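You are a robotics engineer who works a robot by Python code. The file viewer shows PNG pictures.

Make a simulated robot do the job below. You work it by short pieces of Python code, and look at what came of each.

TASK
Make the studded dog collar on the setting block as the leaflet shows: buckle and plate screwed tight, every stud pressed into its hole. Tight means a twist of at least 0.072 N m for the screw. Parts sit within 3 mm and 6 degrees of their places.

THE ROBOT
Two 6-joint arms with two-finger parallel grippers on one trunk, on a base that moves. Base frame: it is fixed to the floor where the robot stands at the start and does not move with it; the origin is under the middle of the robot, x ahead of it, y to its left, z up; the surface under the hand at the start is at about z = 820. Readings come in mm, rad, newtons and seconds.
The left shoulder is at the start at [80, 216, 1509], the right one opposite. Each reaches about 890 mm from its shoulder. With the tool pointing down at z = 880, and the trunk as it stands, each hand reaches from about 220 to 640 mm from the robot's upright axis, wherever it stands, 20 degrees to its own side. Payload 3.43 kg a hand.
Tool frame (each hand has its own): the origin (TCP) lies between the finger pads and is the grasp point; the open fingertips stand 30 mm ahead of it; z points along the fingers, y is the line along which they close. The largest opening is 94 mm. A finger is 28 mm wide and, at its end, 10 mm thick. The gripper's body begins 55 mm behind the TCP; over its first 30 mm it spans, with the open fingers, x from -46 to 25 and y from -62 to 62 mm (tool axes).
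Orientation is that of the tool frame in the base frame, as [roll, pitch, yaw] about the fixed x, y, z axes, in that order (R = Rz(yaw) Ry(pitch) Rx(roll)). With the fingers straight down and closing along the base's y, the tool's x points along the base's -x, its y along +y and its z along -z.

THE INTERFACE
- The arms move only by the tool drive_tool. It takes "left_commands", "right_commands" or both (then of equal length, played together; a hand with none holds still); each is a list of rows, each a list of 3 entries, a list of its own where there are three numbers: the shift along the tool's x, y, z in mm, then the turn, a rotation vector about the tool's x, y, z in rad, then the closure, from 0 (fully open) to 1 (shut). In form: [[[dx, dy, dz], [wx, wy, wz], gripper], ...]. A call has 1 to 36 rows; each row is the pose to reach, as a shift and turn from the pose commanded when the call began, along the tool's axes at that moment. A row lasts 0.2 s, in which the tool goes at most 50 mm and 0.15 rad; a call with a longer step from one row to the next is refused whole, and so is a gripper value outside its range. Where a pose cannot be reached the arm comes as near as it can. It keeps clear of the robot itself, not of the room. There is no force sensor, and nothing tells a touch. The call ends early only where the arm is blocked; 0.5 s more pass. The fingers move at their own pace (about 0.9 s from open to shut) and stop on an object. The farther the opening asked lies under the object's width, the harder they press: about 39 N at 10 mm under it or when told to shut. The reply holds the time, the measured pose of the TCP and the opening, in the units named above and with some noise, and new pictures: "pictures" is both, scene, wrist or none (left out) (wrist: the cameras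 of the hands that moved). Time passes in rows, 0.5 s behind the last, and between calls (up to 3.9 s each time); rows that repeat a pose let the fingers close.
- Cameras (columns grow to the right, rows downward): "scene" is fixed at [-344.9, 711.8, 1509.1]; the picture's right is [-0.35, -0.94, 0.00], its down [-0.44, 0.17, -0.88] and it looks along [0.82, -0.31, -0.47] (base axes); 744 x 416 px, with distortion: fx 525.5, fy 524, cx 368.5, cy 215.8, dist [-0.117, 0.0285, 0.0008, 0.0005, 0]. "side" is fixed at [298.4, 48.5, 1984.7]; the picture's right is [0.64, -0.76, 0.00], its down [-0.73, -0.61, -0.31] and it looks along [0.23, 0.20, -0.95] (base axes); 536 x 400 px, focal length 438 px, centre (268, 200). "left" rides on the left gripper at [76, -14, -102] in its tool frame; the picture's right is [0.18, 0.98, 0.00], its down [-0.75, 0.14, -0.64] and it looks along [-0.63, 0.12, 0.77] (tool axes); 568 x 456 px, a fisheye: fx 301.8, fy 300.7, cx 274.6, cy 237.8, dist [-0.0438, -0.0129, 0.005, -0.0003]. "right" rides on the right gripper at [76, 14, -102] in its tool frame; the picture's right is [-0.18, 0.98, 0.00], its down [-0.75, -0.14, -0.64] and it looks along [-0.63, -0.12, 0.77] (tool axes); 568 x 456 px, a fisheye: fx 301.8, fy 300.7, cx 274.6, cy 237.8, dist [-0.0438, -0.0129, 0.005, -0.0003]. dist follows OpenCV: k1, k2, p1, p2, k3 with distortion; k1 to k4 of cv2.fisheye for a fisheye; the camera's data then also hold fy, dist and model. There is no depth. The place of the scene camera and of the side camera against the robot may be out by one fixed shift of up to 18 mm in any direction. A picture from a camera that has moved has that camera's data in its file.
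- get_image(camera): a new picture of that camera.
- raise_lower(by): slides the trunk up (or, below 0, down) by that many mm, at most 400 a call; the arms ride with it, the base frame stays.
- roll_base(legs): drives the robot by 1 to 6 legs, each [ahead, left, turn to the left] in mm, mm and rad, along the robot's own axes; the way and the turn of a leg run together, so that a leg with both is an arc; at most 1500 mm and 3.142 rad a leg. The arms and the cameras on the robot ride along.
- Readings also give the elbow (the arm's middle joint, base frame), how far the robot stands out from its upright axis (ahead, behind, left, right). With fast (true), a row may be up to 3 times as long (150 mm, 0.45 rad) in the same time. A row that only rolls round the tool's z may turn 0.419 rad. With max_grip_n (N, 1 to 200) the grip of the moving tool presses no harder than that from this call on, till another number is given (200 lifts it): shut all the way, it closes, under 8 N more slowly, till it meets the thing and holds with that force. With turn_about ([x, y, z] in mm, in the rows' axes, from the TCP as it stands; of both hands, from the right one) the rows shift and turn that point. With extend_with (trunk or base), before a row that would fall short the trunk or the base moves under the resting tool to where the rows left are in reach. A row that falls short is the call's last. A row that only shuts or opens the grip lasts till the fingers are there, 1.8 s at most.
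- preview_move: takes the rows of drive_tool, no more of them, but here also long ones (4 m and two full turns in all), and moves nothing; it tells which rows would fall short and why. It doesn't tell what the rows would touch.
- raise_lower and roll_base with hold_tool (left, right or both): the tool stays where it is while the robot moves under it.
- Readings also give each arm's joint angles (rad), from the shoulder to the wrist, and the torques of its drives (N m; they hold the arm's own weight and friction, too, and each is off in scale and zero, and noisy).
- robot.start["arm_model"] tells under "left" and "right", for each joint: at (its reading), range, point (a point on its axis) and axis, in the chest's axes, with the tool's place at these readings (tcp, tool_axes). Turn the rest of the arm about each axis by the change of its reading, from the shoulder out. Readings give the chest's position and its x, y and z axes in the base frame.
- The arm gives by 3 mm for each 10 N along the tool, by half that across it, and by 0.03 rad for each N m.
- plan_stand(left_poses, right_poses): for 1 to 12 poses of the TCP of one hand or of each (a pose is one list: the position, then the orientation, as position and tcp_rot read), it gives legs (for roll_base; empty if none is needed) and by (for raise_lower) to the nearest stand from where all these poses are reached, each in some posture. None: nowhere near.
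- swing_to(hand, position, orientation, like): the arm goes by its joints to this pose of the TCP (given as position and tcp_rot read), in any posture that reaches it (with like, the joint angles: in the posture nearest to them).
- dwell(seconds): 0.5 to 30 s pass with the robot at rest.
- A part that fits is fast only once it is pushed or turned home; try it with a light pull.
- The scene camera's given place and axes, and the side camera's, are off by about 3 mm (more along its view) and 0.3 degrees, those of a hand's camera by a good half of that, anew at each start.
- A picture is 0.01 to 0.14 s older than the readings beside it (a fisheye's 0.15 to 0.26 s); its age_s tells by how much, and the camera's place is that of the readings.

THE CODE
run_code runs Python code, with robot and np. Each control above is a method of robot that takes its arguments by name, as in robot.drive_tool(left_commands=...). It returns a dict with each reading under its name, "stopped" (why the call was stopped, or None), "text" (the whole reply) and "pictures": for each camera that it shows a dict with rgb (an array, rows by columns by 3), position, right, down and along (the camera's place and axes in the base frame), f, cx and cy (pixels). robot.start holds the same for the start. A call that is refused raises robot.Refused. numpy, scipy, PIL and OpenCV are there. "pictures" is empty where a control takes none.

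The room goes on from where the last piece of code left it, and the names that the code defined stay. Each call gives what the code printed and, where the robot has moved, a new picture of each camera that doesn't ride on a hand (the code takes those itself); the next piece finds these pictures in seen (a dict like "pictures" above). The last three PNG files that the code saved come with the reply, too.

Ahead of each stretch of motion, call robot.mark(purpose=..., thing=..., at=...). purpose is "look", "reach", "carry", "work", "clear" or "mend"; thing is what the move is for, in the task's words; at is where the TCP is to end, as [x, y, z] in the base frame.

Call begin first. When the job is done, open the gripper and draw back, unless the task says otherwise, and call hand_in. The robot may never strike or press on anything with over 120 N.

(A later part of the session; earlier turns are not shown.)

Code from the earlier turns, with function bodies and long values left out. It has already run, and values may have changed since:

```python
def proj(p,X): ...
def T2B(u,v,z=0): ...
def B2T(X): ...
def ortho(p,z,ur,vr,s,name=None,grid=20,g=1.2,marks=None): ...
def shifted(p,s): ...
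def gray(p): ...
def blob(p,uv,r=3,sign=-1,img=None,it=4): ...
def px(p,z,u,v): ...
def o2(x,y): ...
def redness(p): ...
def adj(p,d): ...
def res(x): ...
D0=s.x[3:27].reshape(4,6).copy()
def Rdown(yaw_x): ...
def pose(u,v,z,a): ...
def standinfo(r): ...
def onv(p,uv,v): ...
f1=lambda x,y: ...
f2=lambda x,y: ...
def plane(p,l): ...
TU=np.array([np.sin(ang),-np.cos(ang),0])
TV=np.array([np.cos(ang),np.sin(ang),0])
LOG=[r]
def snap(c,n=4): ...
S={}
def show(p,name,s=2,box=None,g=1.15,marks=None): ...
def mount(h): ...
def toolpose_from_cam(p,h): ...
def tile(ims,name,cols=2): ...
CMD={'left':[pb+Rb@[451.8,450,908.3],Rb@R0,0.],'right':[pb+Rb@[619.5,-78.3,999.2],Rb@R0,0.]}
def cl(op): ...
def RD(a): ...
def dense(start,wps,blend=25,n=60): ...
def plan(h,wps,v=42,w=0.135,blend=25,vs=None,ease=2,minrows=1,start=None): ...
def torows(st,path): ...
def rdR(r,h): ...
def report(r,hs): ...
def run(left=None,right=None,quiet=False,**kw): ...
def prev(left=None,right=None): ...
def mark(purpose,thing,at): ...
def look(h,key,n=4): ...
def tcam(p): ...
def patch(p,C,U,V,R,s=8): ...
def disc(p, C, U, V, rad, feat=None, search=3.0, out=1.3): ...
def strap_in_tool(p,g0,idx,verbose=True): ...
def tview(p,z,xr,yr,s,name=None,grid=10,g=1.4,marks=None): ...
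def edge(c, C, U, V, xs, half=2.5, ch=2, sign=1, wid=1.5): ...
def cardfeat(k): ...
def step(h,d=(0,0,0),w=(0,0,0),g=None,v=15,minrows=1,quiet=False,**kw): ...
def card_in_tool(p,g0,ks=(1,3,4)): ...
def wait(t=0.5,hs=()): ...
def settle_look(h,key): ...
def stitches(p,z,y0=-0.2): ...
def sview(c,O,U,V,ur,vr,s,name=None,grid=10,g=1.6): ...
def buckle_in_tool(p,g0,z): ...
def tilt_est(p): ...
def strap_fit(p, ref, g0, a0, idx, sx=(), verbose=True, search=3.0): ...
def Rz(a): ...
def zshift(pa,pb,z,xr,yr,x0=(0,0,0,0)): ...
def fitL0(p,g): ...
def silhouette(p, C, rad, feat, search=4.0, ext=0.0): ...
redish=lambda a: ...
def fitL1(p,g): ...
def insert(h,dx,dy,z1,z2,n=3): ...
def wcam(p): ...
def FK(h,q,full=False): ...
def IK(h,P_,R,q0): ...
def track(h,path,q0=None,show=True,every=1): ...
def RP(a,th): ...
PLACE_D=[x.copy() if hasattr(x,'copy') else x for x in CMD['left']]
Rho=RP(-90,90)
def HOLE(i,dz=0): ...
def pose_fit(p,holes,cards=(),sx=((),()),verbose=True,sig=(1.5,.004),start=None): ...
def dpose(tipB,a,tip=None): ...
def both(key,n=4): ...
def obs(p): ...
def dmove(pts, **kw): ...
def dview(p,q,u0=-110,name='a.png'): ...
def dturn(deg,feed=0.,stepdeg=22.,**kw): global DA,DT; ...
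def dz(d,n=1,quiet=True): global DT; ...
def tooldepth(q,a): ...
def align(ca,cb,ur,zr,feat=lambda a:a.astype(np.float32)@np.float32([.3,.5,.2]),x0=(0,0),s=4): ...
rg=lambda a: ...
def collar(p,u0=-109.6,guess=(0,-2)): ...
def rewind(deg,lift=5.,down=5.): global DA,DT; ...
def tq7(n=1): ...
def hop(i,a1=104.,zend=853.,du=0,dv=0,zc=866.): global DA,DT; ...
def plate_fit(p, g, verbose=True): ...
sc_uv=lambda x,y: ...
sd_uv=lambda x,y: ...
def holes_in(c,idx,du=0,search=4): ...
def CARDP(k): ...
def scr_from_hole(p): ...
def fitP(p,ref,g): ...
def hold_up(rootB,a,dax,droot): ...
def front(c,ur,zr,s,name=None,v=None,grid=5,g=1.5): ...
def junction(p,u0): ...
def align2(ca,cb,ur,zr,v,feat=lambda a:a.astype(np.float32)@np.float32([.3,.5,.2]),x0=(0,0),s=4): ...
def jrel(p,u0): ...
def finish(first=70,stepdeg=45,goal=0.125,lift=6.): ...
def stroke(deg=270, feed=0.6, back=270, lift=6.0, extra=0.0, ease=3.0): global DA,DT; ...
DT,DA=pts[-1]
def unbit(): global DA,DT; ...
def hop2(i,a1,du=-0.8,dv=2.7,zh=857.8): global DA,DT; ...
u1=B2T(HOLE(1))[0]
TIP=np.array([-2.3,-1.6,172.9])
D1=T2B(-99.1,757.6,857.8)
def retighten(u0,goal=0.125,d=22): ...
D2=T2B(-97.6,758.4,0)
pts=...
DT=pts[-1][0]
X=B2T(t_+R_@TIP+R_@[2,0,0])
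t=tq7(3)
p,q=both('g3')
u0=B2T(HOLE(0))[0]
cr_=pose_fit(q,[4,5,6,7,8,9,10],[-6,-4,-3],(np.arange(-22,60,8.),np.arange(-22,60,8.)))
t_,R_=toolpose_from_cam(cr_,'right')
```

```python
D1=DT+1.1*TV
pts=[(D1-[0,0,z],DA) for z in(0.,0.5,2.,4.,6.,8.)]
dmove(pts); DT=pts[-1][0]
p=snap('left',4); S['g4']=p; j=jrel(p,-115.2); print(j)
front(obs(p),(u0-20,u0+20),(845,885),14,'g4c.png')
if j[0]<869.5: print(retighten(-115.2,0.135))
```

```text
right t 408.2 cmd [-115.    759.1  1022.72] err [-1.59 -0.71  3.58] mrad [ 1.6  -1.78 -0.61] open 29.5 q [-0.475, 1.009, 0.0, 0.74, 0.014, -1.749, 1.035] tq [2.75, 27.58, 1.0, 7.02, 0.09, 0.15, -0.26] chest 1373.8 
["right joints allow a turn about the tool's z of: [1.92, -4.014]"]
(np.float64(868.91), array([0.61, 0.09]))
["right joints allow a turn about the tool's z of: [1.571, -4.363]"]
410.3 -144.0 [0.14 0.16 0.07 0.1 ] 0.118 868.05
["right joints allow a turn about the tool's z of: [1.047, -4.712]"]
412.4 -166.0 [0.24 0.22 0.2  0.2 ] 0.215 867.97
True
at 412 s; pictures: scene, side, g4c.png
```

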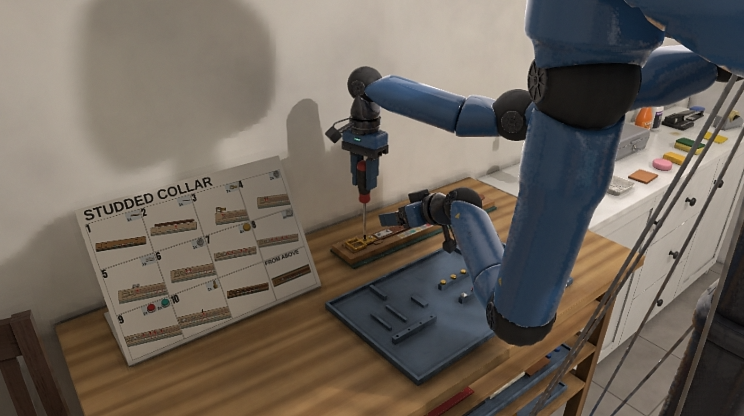

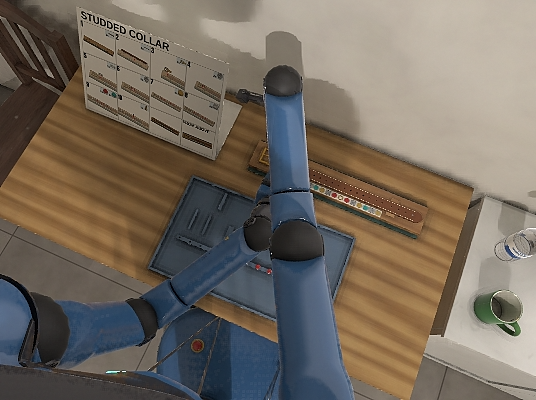

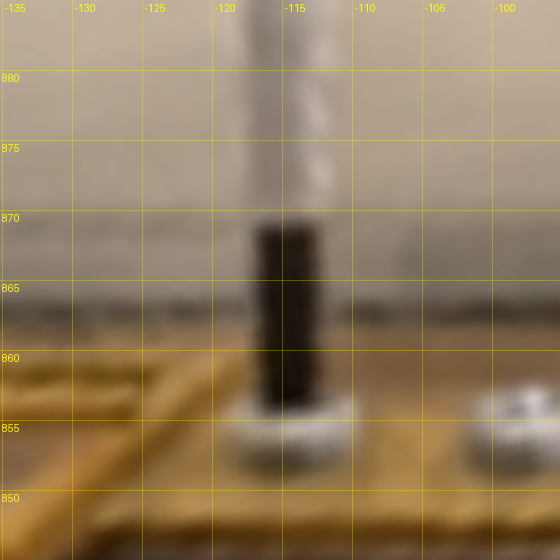

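```python
mark('clear','screw',dpose(DT+[0,0,13],DA)[0])
unbit()
HT=T2B(-100,760,883)
Pr,Rr=dpose(HT,-180.)
mark('carry','screwdriver',Pr)
pr=plan('right',[(Pr,Rr)],v=10,w=0.1)
pl=plan('left',[(T2B(-100,692,1004.5),Rho,cl(46))],v=20,w=0.11)
print(len(pr),len(pl)); rr=prev(left=pl,right=pr); assert 'every row' in rr['text']
run(left=pl,right=pr); wait(.5)
p=look('left','H1'); sc=snap('scene',8); SC=adj(sc,D0[0])
a=front(wcam(p),(-150,-50),(870,1040),6,v=759,grid=10)
b=show(SC,'t.png',10,(345,130,400,235),1.7,proj(SC,[HT+[0,0,z] for z in(0,50,102,209)]))
tile([a,b],'h1.png')
```

```text
right t 413.8 cmd [-115.    759.1  1035.72] err [-0.99  0.57 -0.22] mrad [-2.78 -3.31 -4.44] open 29.5 q [-0.476, 1.002, 0.0, 0.782, 0.009, -1.775, 1.737] tq [3.11, 34.78, 0.59, 10.14, -0.06, -0.23, -0.3] chest 1372.1 
["right joints allow a turn about the tool's z of: [1.222, -4.712]"]
static [0.42 0.2 ] q2 34.78
5 7
preview 7 rows: every row is in reach
left t 416.1 cmd [-100.   692.  1004.5] err [-1.52  0.38 -0.2 ] mrad [-4.75 -0.66  0.53] open 50.2 q [-0.463, -0.058, 0.0, 1.73, -1.363, -0.476, 1.34] tq [-0.53, 8.27, -0.04, 5.22, -0.29, 0.48, 0.06] chest 1372.1 
right t 416.1 cmd [-100.    760.   1055.92] err [-1.49  0.33  1.18] mrad [-3.66 -2.3   0.72] open 29.5 q [-0.456, 0.986, 0.0, 0.878, 0.007, -1.855, 2.026] tq [3.21, 34.08, 0.83, 10.39, 0.04, -0.06, -0.29] chest 1372.1 
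["left joints allow a turn about the tool's z of: [4.363, -1.571]", "right joints allow a turn about the tool's z of: [0.873, -4.887]"]
H1 campose-cmd [-0.9  -1.    0.61] [-3.67 -0.96  1.45]
at 417 s; pictures: scene, side, t.png, h1.png
```

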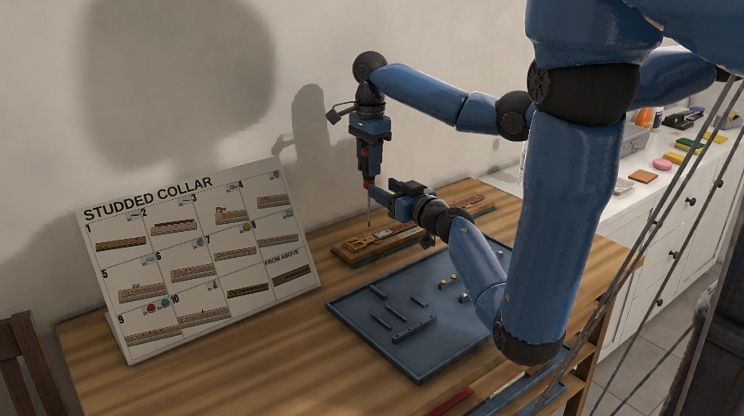

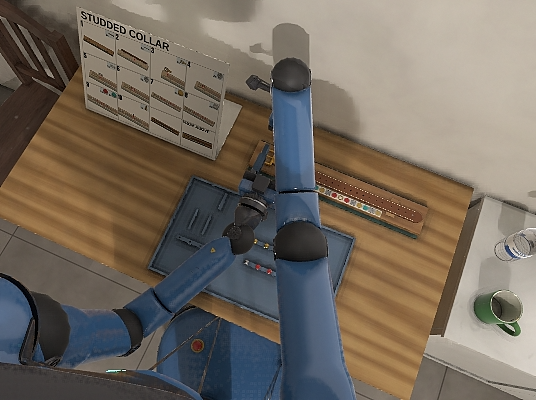

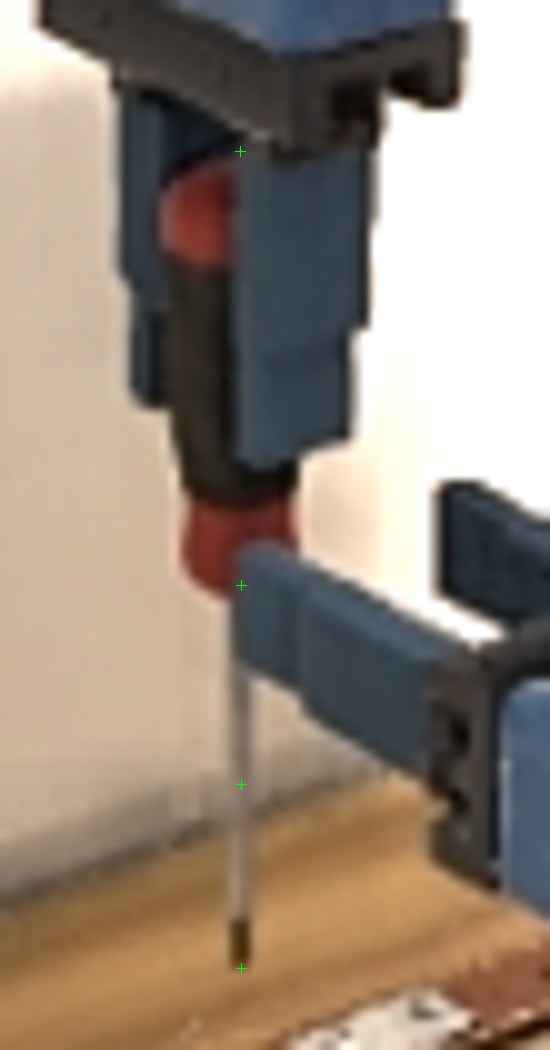

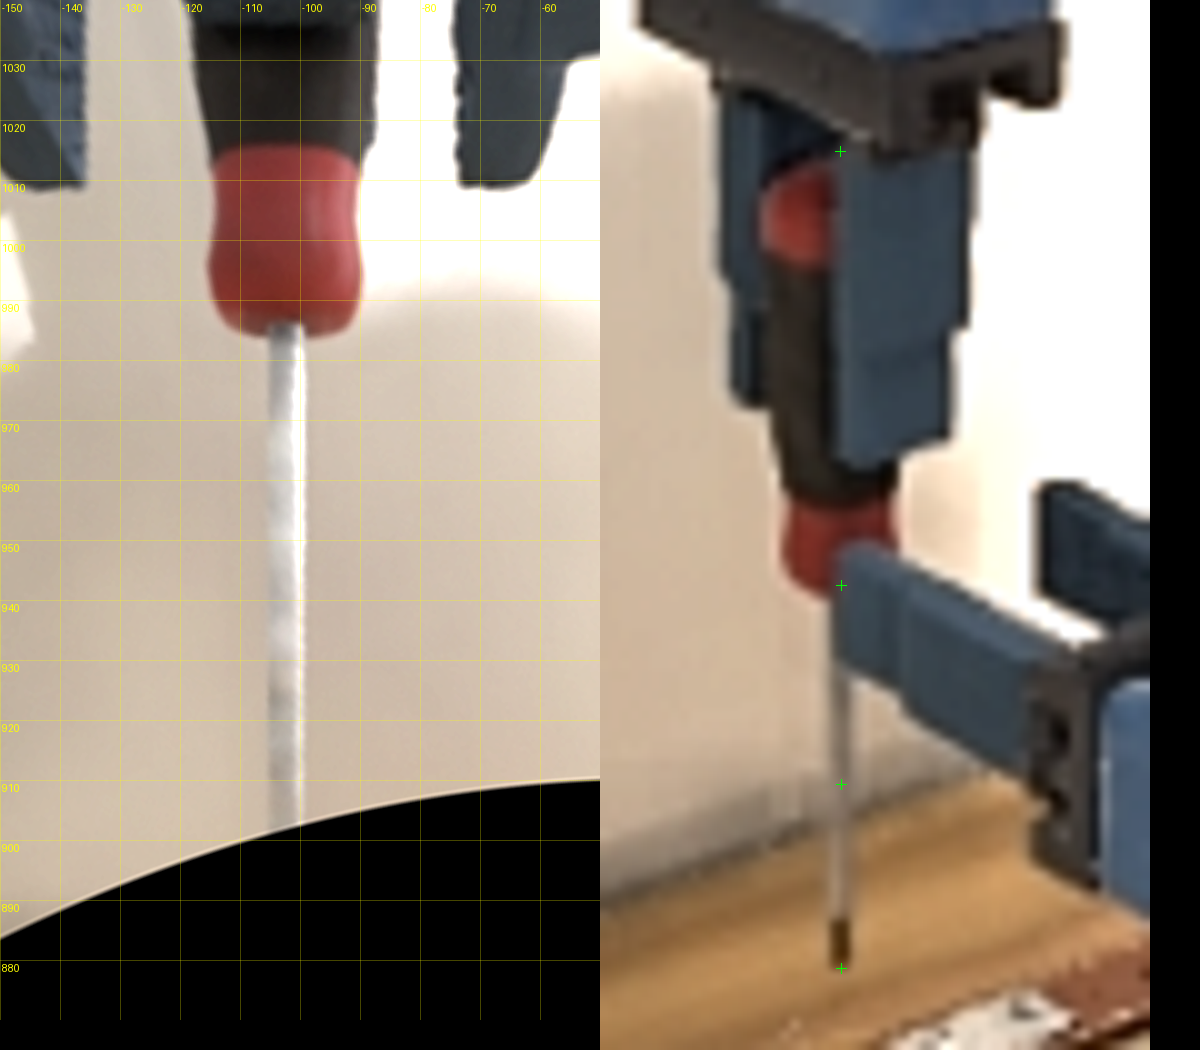

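```python
mark('reach','screwdriver',T2B(-101.3,739.6,1006.2))
pl=plan('left',[(T2B(-101.3,712,1006.2),Rho,cl(44)),(T2B(-101.3,739.6,1006.2),Rho,cl(40))],v=16,blend=10)
run(left=pl); p=settle_look('left','H2')
tile([tview(S['L28'],21.5,(-70,95),(-40,40),7,g=1.6),tview(p,21.5,(-70,95),(-40,40),7,g=1.6)],'h2.png',1)
print(B2T(PLACE_D[0]))
```

```text
left t 418.0 cmd [-101.3  739.6 1006.2] err [-1.52 -0.06 -0.7 ] mrad [0.74 0.28 1.53] open 40.3 q [-0.401, 0.061, 0.0, 1.604, -1.351, -0.415, 1.332] tq [-1.09, 9.42, 0.1, 6.06, -0.11, 0.44, -0.03] chest 1372.1 
["left joints allow a turn about the tool's z of: [4.363, -1.571]"]
H2 campose-cmd [ 0.19  0.25 -0.39] [-3.7  -1.18  0.67]
[-167.23  401.69  861.68]
at 419 s; pictures: scene, side, h2.png
```

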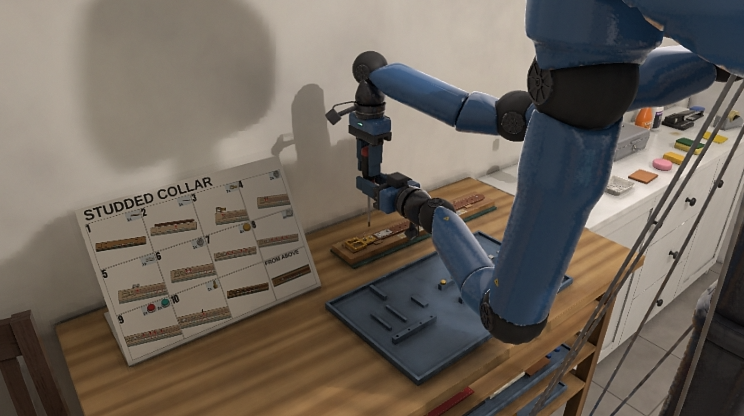

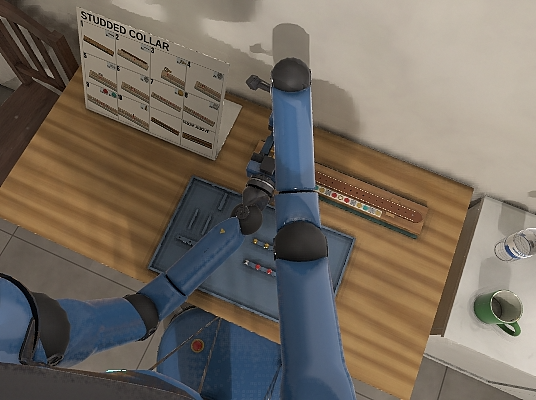

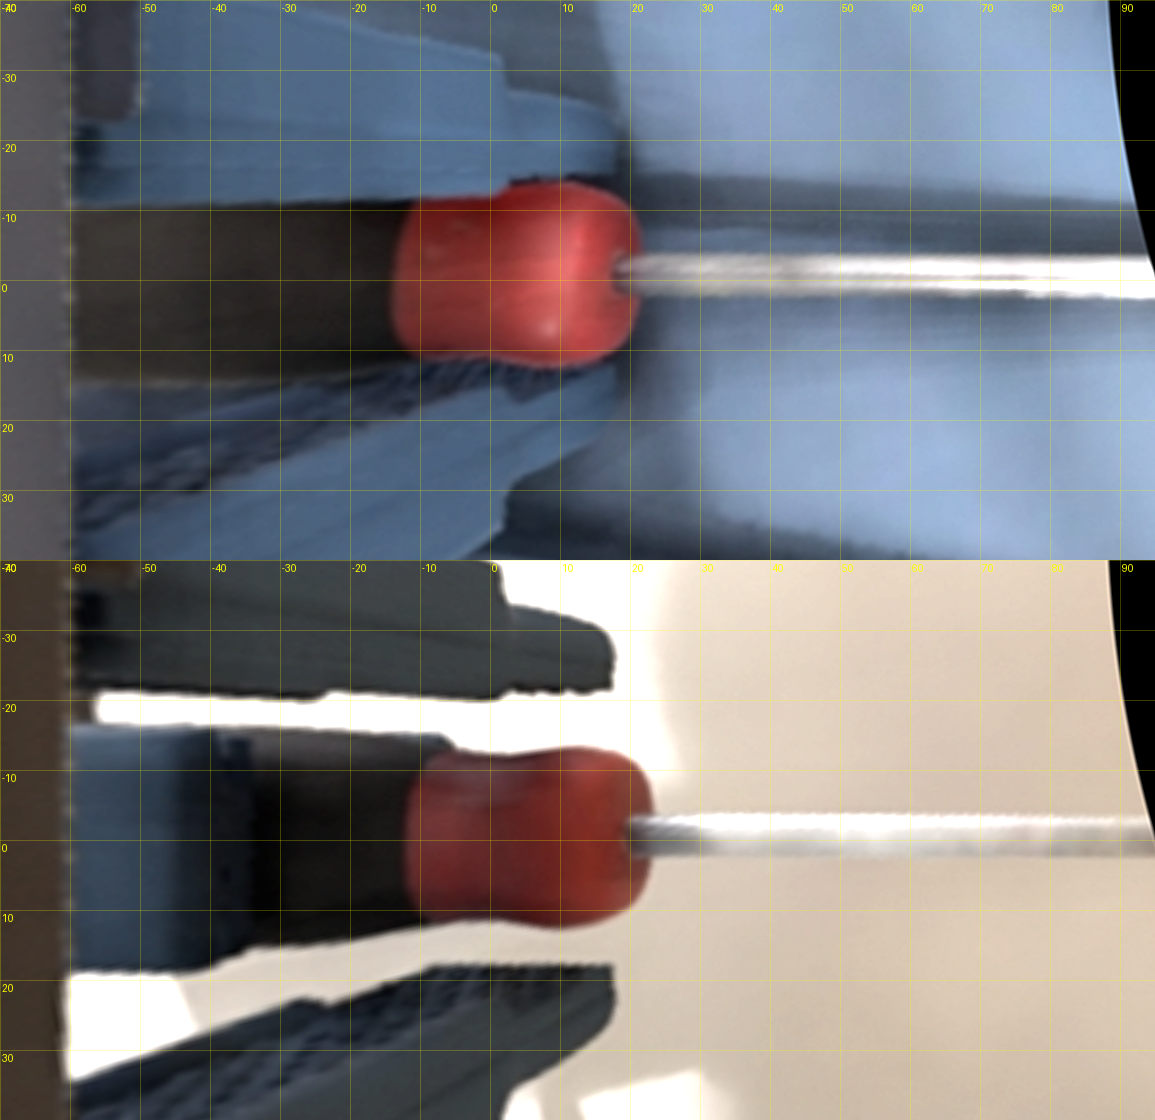

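```python
PL,RL,g=CMD['left']; P2=PL+RL@[0,0.2,2.6]
run(left=[[P2,RL,g],[P2,RL,1.0]],max_grip_n=200)
assert 24<LOG[-1]['left_opening']<31
run(right=[[CMD['right'][0],CMD['right'][1],cl(44)]])
p=look('left','H3')
tile([tview(S['L28'],21.5,(-70,95),(-30,30),7,g=1.6),tview(p,21.5,(-70,95),(-30,30),7,g=1.6)],'h3.png',1)
def RACK(row,u): return T2B(u,(526+(u+79)*0.0245) if row==0 else (466+(u+78)*0.0245),839)
G0=RACK(0,17)
c0,Rdv,_=PLACE_D
pl=plan('left',[(T2B(-100,610,985),RP(-82,48),None),(T2B(-150,490,906),RP(-50,8),None),(c0+[0,0,34],Rdv,None),(c0+[0,0,10],Rdv,None)],blend=[40,30,10],vs=[35,40,40,14],w=0.125)
pr=plan('right',[(T2B(-38,760,1056),None,None),(T2B(75,725,995),RD(-115),cl(36)),(T2B(55,600,908),RD(-35),cl(26)),(G0+[0,0,57],RD(1.4),cl(22)),(G0+[0,0,43],RD(1.4),cl(22))],blend=[12,40,30,8],vs=[25,42,42,35,12],w=0.145)
pl=[list(CMD['left'])]*3+pl
print(len(pl),len(pr)); rr=prev(left=pl,right=pr)
for k in range(0,max(len(pl),len(pr)),2):
    a=pl[min(k,len(pl)-1)]; b=pr[min(k,len(pr)-1)]
    print(k,'L',B2T(a[0]).round(),'tip',B2T(a[0]+a[1]@[121,0,19]).round(),'Lcam',B2T(a[0]+a[1]@[76,-14,-102]).round(),'R',B2T(b[0]).round(),'Rcam',B2T(b[0]+b[1]@[76,14,-102]).round())
```

```text
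left t 419.4 cmd [-101.5  742.2 1006.2] err [-0.3  -0.98 -1.3 ] mrad [-3.54 -1.38 -1.47] open 27.2 q [-0.4, 0.065, 0.0, 1.599, -1.351, -0.412, 1.333] tq [-0.61, 9.19, 0.13, 5.82, -0.09, 0.46, 0.0] chest 1372.1 
["left joints allow a turn about the tool's z of: [4.363, -1.571]"]
right t 420.5 cmd [-100.    760.   1055.92] err [-1.44 -0.2  -0.72] mrad [-3.66 -4.3  -0.29] open 43.8 q [-0.456, 0.986, 0.0, 0.88, 0.007, -1.855, 2.025] tq [3.12, 34.21, 0.86, 9.84, -0.1, -0.01, -0.32] chest 1372.1 
["right joints allow a turn about the tool's z of: [0.873, -4.887]"]
H3 campose-cmd [-2.71 -1.01 -0.79] [-5.59 -1.65  1.55]
28 28
preview 28 rows: right hand would fall short: row 26, 27, 28 (row 26: joint 6 at its end (1 is at the shoulder); short by 7.0 mm and 2.112 rad; another posture of the arm reaches the last pose; with extend_with the robot looks for a place from which the rows are in reach)
0 L [-101.  742. 1006.] tip [-101.  761.  885.] Lcam [-87. 640. 930.] R [ -90.  760. 1056.] Rcam [-165.  773. 1159.]
2 L [-101.  742. 1006.] tip [-101.  761.  885.] Lcam [-87. 640. 930.] R [ -47.  760. 1056.] Rcam [-122.  773. 1159.]
4 L [-101.  716. 1002.] tip [-100.  717.  879.] Lcam [-84. 604. 942.] R [ -15.  753. 1044.] Rcam [ -91.  749. 1146.]
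6 L [-101.  672.  995.] tip [-97. 643. 876.] Lcam [-77. 550. 964.] R [  13.  744. 1029.] Rcam [ -59.  719. 1131.]
8 L [-101.  628.  987.] tip [-94. 572. 878.] Lcam [-72. 504. 986.] R [  41.  736. 1014.] Rcam [ -22.  691. 1116.]
10 L [-109.  590.  971.] tip [-88. 515. 877.] Lcam [-67. 472. 998.] R [ 62. 723. 998.] Rcam [  13.  663. 1100.]
12 L [-122.  556.  950.] tip [-83. 470. 873.] Lcam [ -67.  453. 1000.] R [ 70. 705. 981.] Rcam [  40.  634. 1083.]
14 L [-136.  523.  928.] tip [-78. 431. 871.] Lcam [ -72.  439. 1000.] R [ 68. 681. 964.] Rcam [  58.  604. 1066.]
16 L [-149.  488.  909.] tip [-73. 399. 873.] Lcam [-81. 429. 999.] R [ 64. 656. 947.] Rcam [  76.  579. 1049.]
18 L [-154.  469.  904.] tip [-58. 400. 870.] Lcam [-75. 429. 996.] R [ 60. 631. 929.] Rcam [  93.  560. 1031.]
20 L [-158.  448.  901.] tip [-48. 405. 870.] Lcam [-73. 429. 995.] R [ 54. 605. 914.] Rcam [ 105.  547. 1016.]
22 L [-162.  427.  899.] tip [-44. 413. 870.] Lcam [-77. 430. 994.] R [ 42. 575. 904.] Rcam [ 107.  533. 1006.]
24 L [-166.  407.  896.] tip [-48. 422. 869.] Lcam [-86. 431. 993.] R [ 25. 544. 899.] Rcam [  99.  521. 1001.]
26 L [-167.  402.  877.] tip [-50. 423. 850.] Lcam [-89. 430. 974.] R [ 17. 528. 886.] Rcam [ 93. 516. 988.]
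at 421 s; pictures: scene, side, h3.png
```

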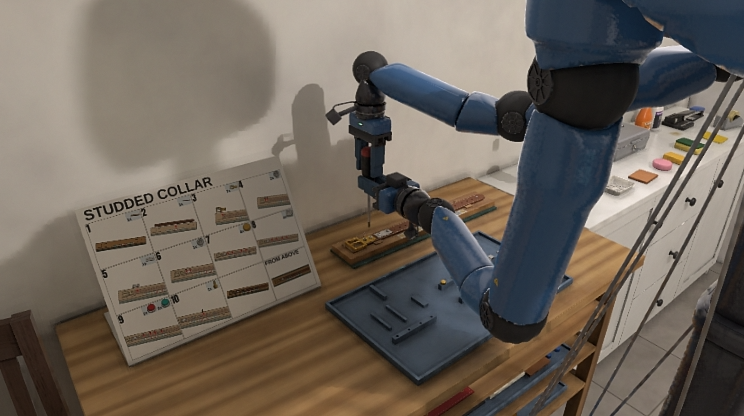

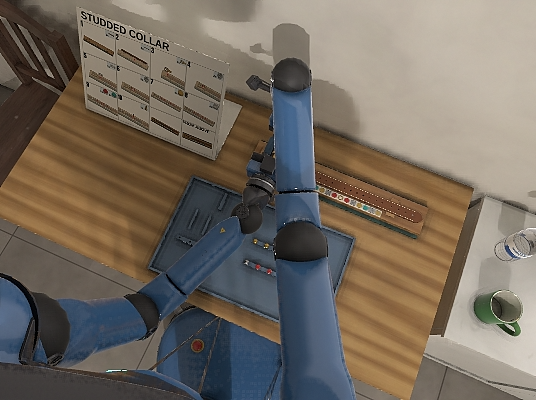

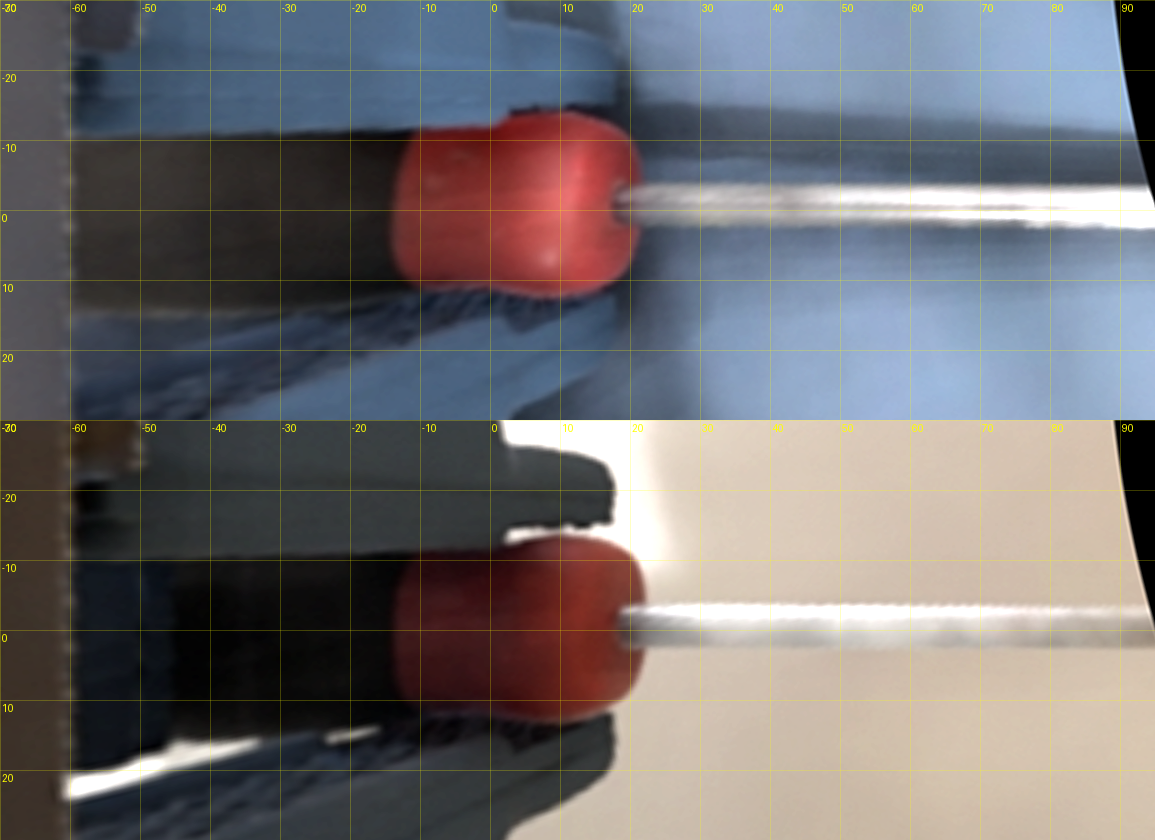

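```python
YP=-22.
pr=plan('right',[(T2B(-38,760,1056),None,None),(T2B(75,725,995),RD(-118),cl(36)),(T2B(55,600,908),RD(-45),cl(26)),(G0+[0,0,57],RD(YP),cl(22)),(G0+[0,0,43],RD(YP),cl(22))],blend=[12,40,30,8],vs=[25,42,42,35,12],w=0.145)
rr=prev(left=pl,right=pr); assert 'every row' in rr['text']
mark('carry','screwdriver',c0)
run(left=pl,right=pr); wait(.5)
p=look('left','H4'); q=look('right','D0a')
tile([sview(wcam(S['L27']),T2B(0,0,838),TU,TV,(-260,-40),(365,450),6,None,10,1.5),sview(wcam(p),T2B(0,0,838),TU,TV,(-260,-40),(365,450),6,None,10,1.5)],'h4.png',1)
show(q,'d0.png',4,(130,20,440,330),1.4)
```

```text
preview 28 rows: every row is in reach
left t 426.5 cmd [-167.23  401.69  871.68] err [-1.17  0.26 -0.58] mrad [-3.44  4.36  1.98] open 26.9 q [-0.41, -0.314, 0.0, 2.183, -0.058, -1.906, 2.147] tq [-0.88, 1.26, 0.11, 4.73, 0.28, 0.12, -0.02] chest 1372.1 
right t 426.5 cmd [ 17.   528.35 882.  ] err [-0.64 -0.91 -0.2 ] mrad [ 1.28 -3.75 -1.7 ] open 21.6 q [-0.452, 0.086, 0.0, 1.831, -0.002, -1.915, -0.733] tq [3.27, 16.5, 0.55, 9.94, 0.01, -0.15, -0.22] chest 1372.1 
["left joints allow a turn about the tool's z of: [5.061, -0.873]", "right joints allow a turn about the tool's z of: [3.665, -2.269]"]
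H4 campose-cmd [-0.9   2.22  0.11] [-3.67  4.63  0.24]
D0a campose-cmd [-2.31 -1.77  2.07] [ 2.05 -1.78 -1.04]
at 427 s; pictures: scene, side, h4.png, d0.png
```

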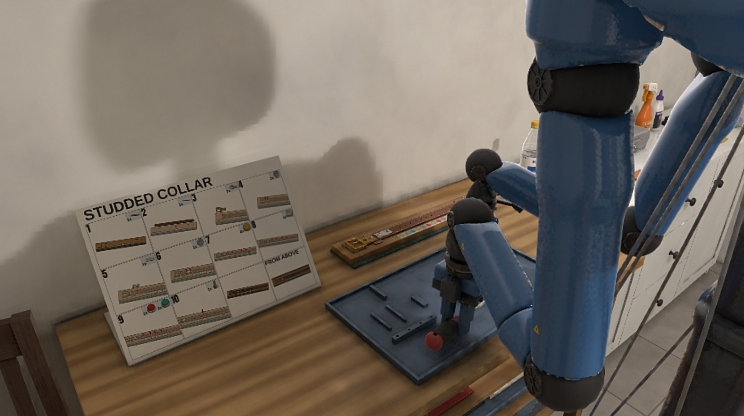

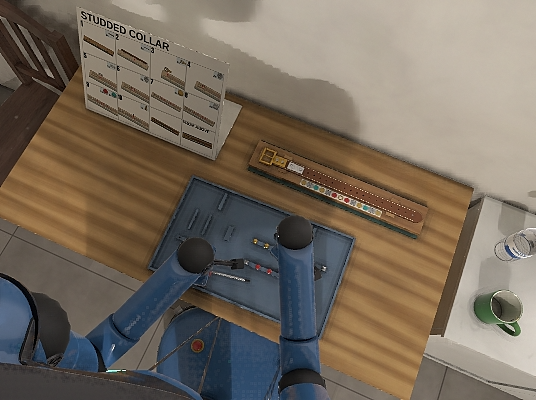

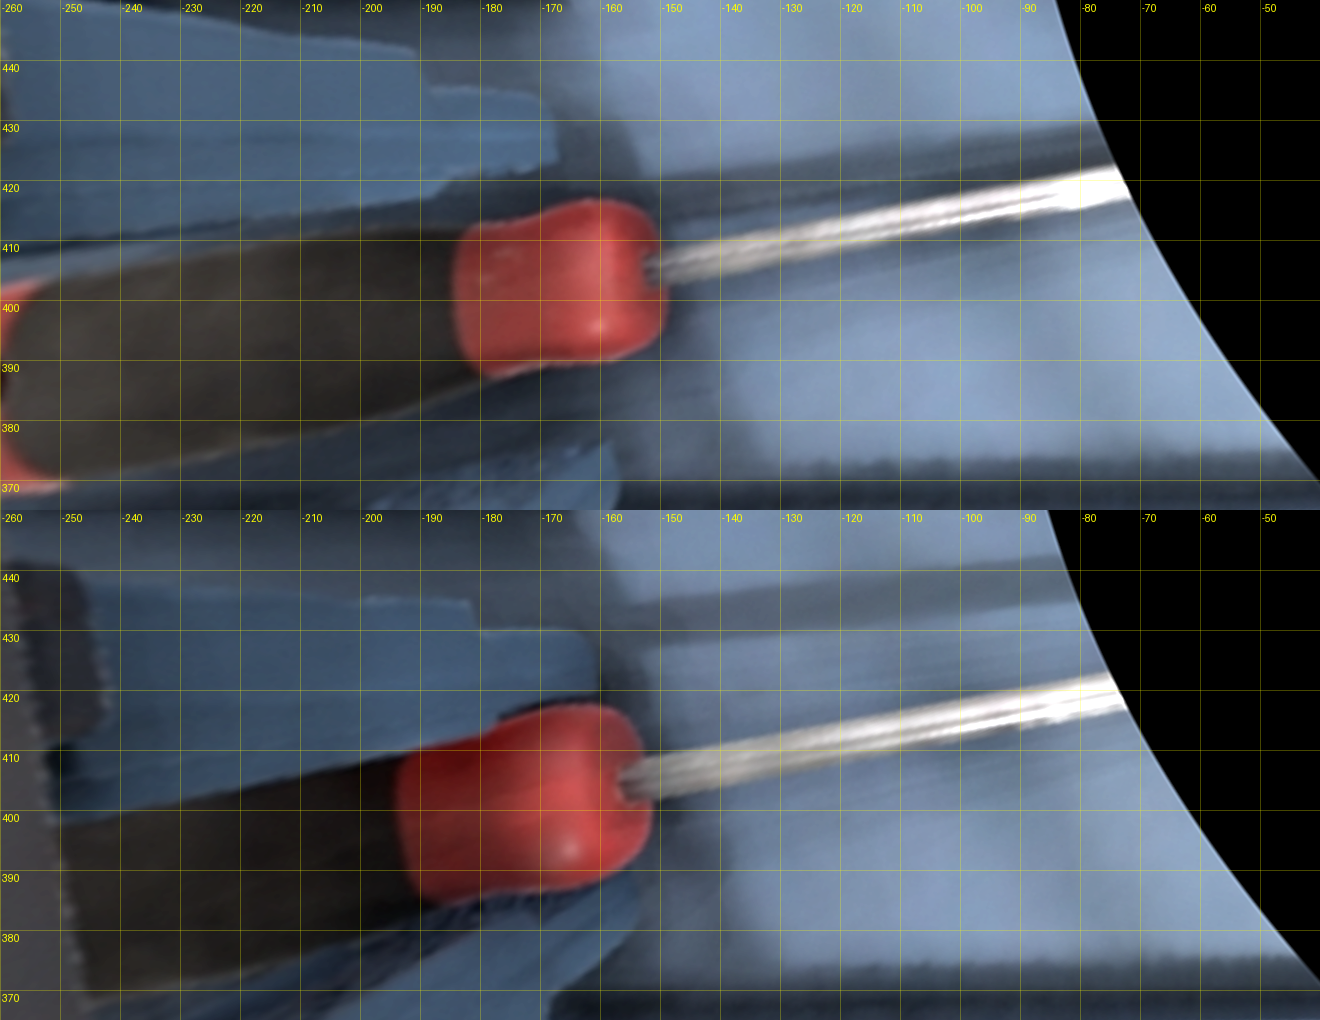

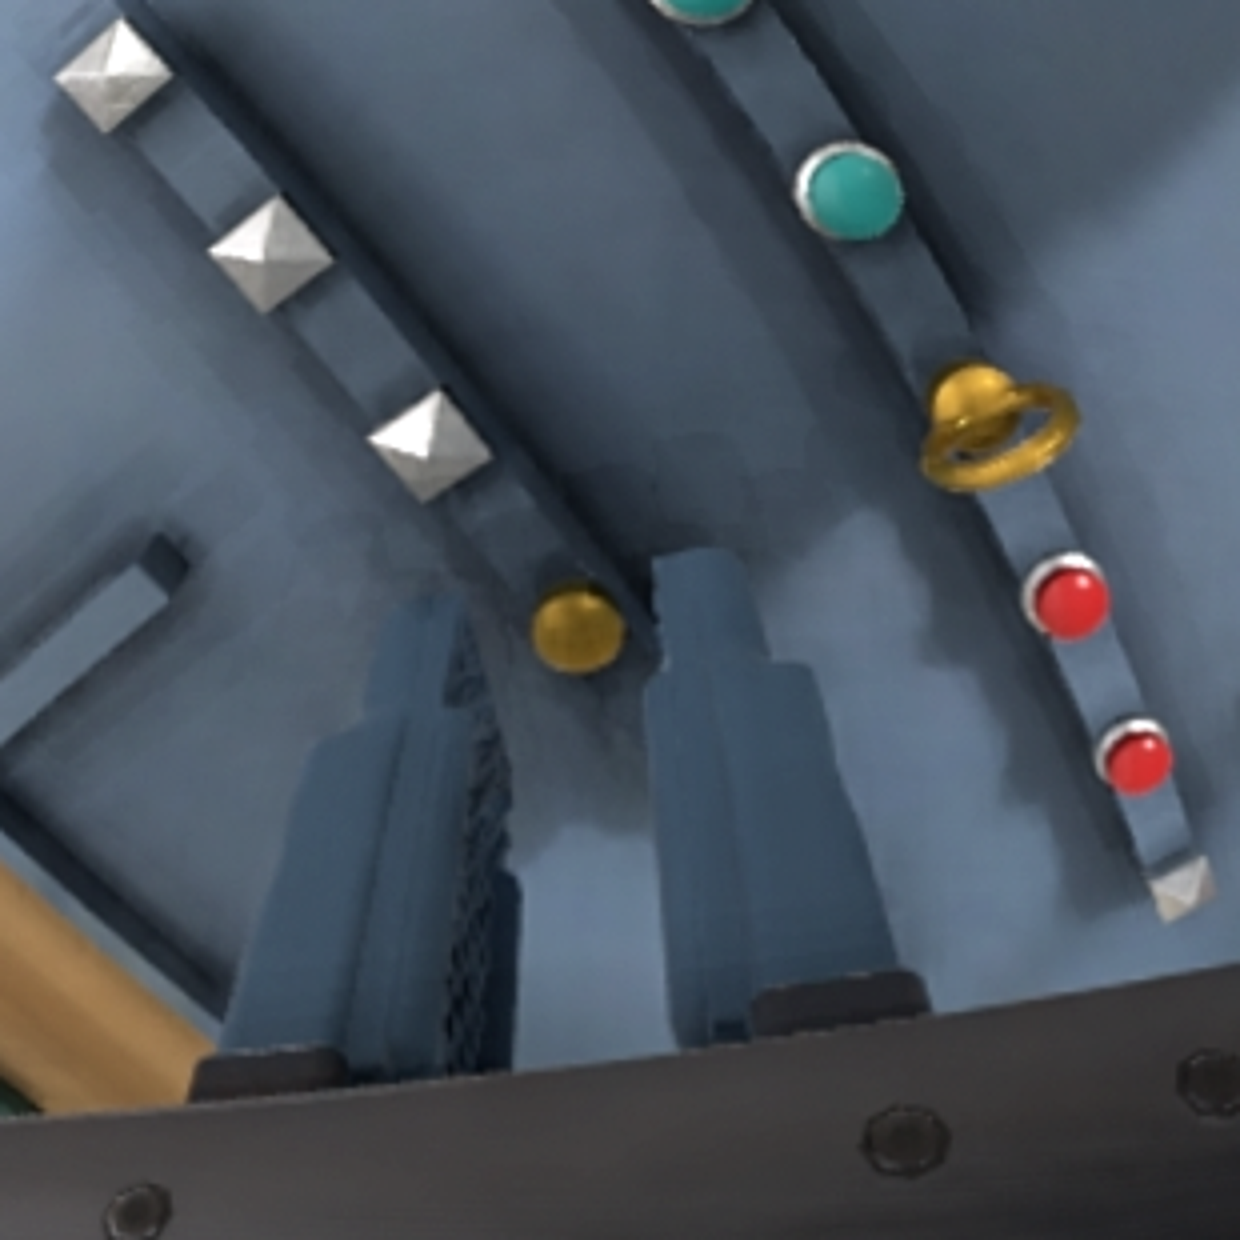

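```python
c0,Rdv,_=PLACE_D
run(left=[[c0+[0,0,z],Rdv,1.0] for z in(6.5,3,1,0)])
p=look('left','H5')
mark('clear','screwdriver',T2B(-285,440,898))
run(left=[[c0,Rdv,cl(38)]])
p=look('left','H6')
tile([tview(S[k],21.5,(-70,95),(-30,30),7,g=1.6) for k in('L28','H5','H6')],'h6.png',1)
```

```text
left t 428.1 cmd [-167.23  401.69  861.68] err [-0.8  -0.27 -0.48] mrad [-3.07  2.4   1.97] open 26.9 q [-0.412, -0.318, 0.0, 2.155, -0.056, -1.874, 2.15] tq [-0.48, 1.66, 0.27, 4.65, 0.22, 0.15, -0.02] chest 1372.1 
["left joints allow a turn about the tool's z of: [5.061, -0.873]"]
H5 campose-cmd [-0.85  1.25  0.21] [-0.23  4.63  0.79]
left t 428.9 cmd [-167.23  401.69  861.68] err [-0.36  0.85 -0.28] mrad [-3.07  2.4   1.97] open 38.2 q [-0.41, -0.318, 0.0, 2.157, -0.056, -1.876, 2.15] tq [-0.89, 1.9, 0.09, 4.23, 0.17, 0.1, 0.0] chest 1372.1 
["left joints allow a turn about the tool's z of: [5.061, -0.873]"]
H6 campose-cmd [-0.73  0.23 -1.11] [-0.87  2.83  1.24]
at 429 s; pictures: scene, side, h6.png
```

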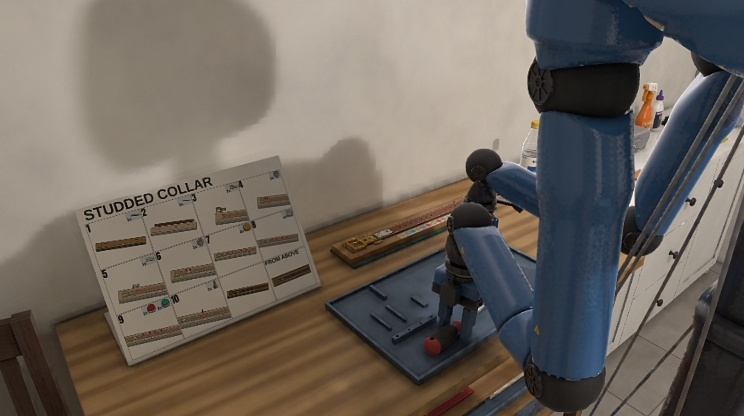

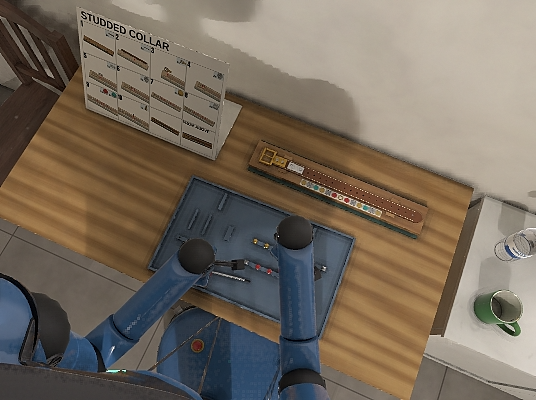

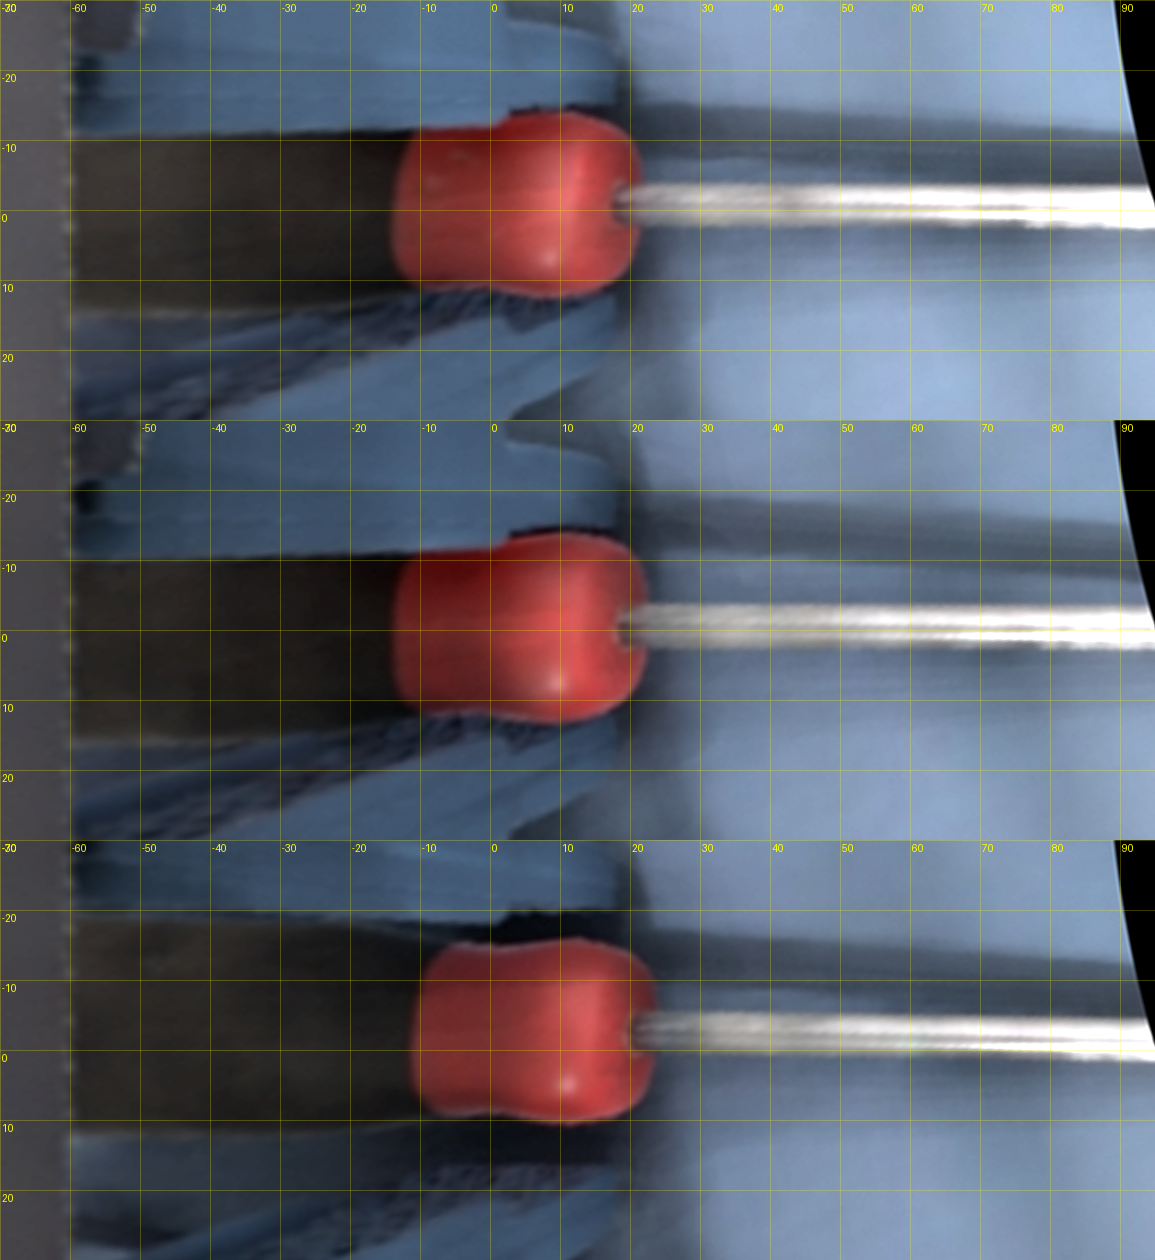

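```python
pl=plan('left',[(c0+[0,0,37],None,None),(T2B(-285,440,898),RD(-10),None)],blend=8,vs=[16,35])
rr=prev(left=pl); assert 'every row' in rr['text']
run(left=pl); q=look('right','D0b',8)
sview(wcam(q),T2B(0,0,839),TU,TV,(-95,130),(445,550),7.5,'d0o.png',10,1.6)
tview(q,43,(-20,45),(-25,15),24,'d0t.png',5,2.0)
```

```text
preview 8 rows: every row is in reach
left t 431.0 cmd [-285.  440.  898.] err [-1.49 -1.9   0.8 ] mrad [-6.03 -1.98 -0.15] open 38.2 q [0.145, -0.243, 0.0, 2.217, 0.0, -1.977, 1.253] tq [-1.4, 2.64, 0.02, 4.53, 0.18, 0.2, 0.11] chest 1372.1 
["left joints allow a turn about the tool's z of: [4.189, -1.745]"]
D0b campose-cmd [-2.33 -1.86  2.07] [ 2.16 -1.83 -1.03]
at 431 s; pictures: scene, side, d0o.png, d0t.png
```

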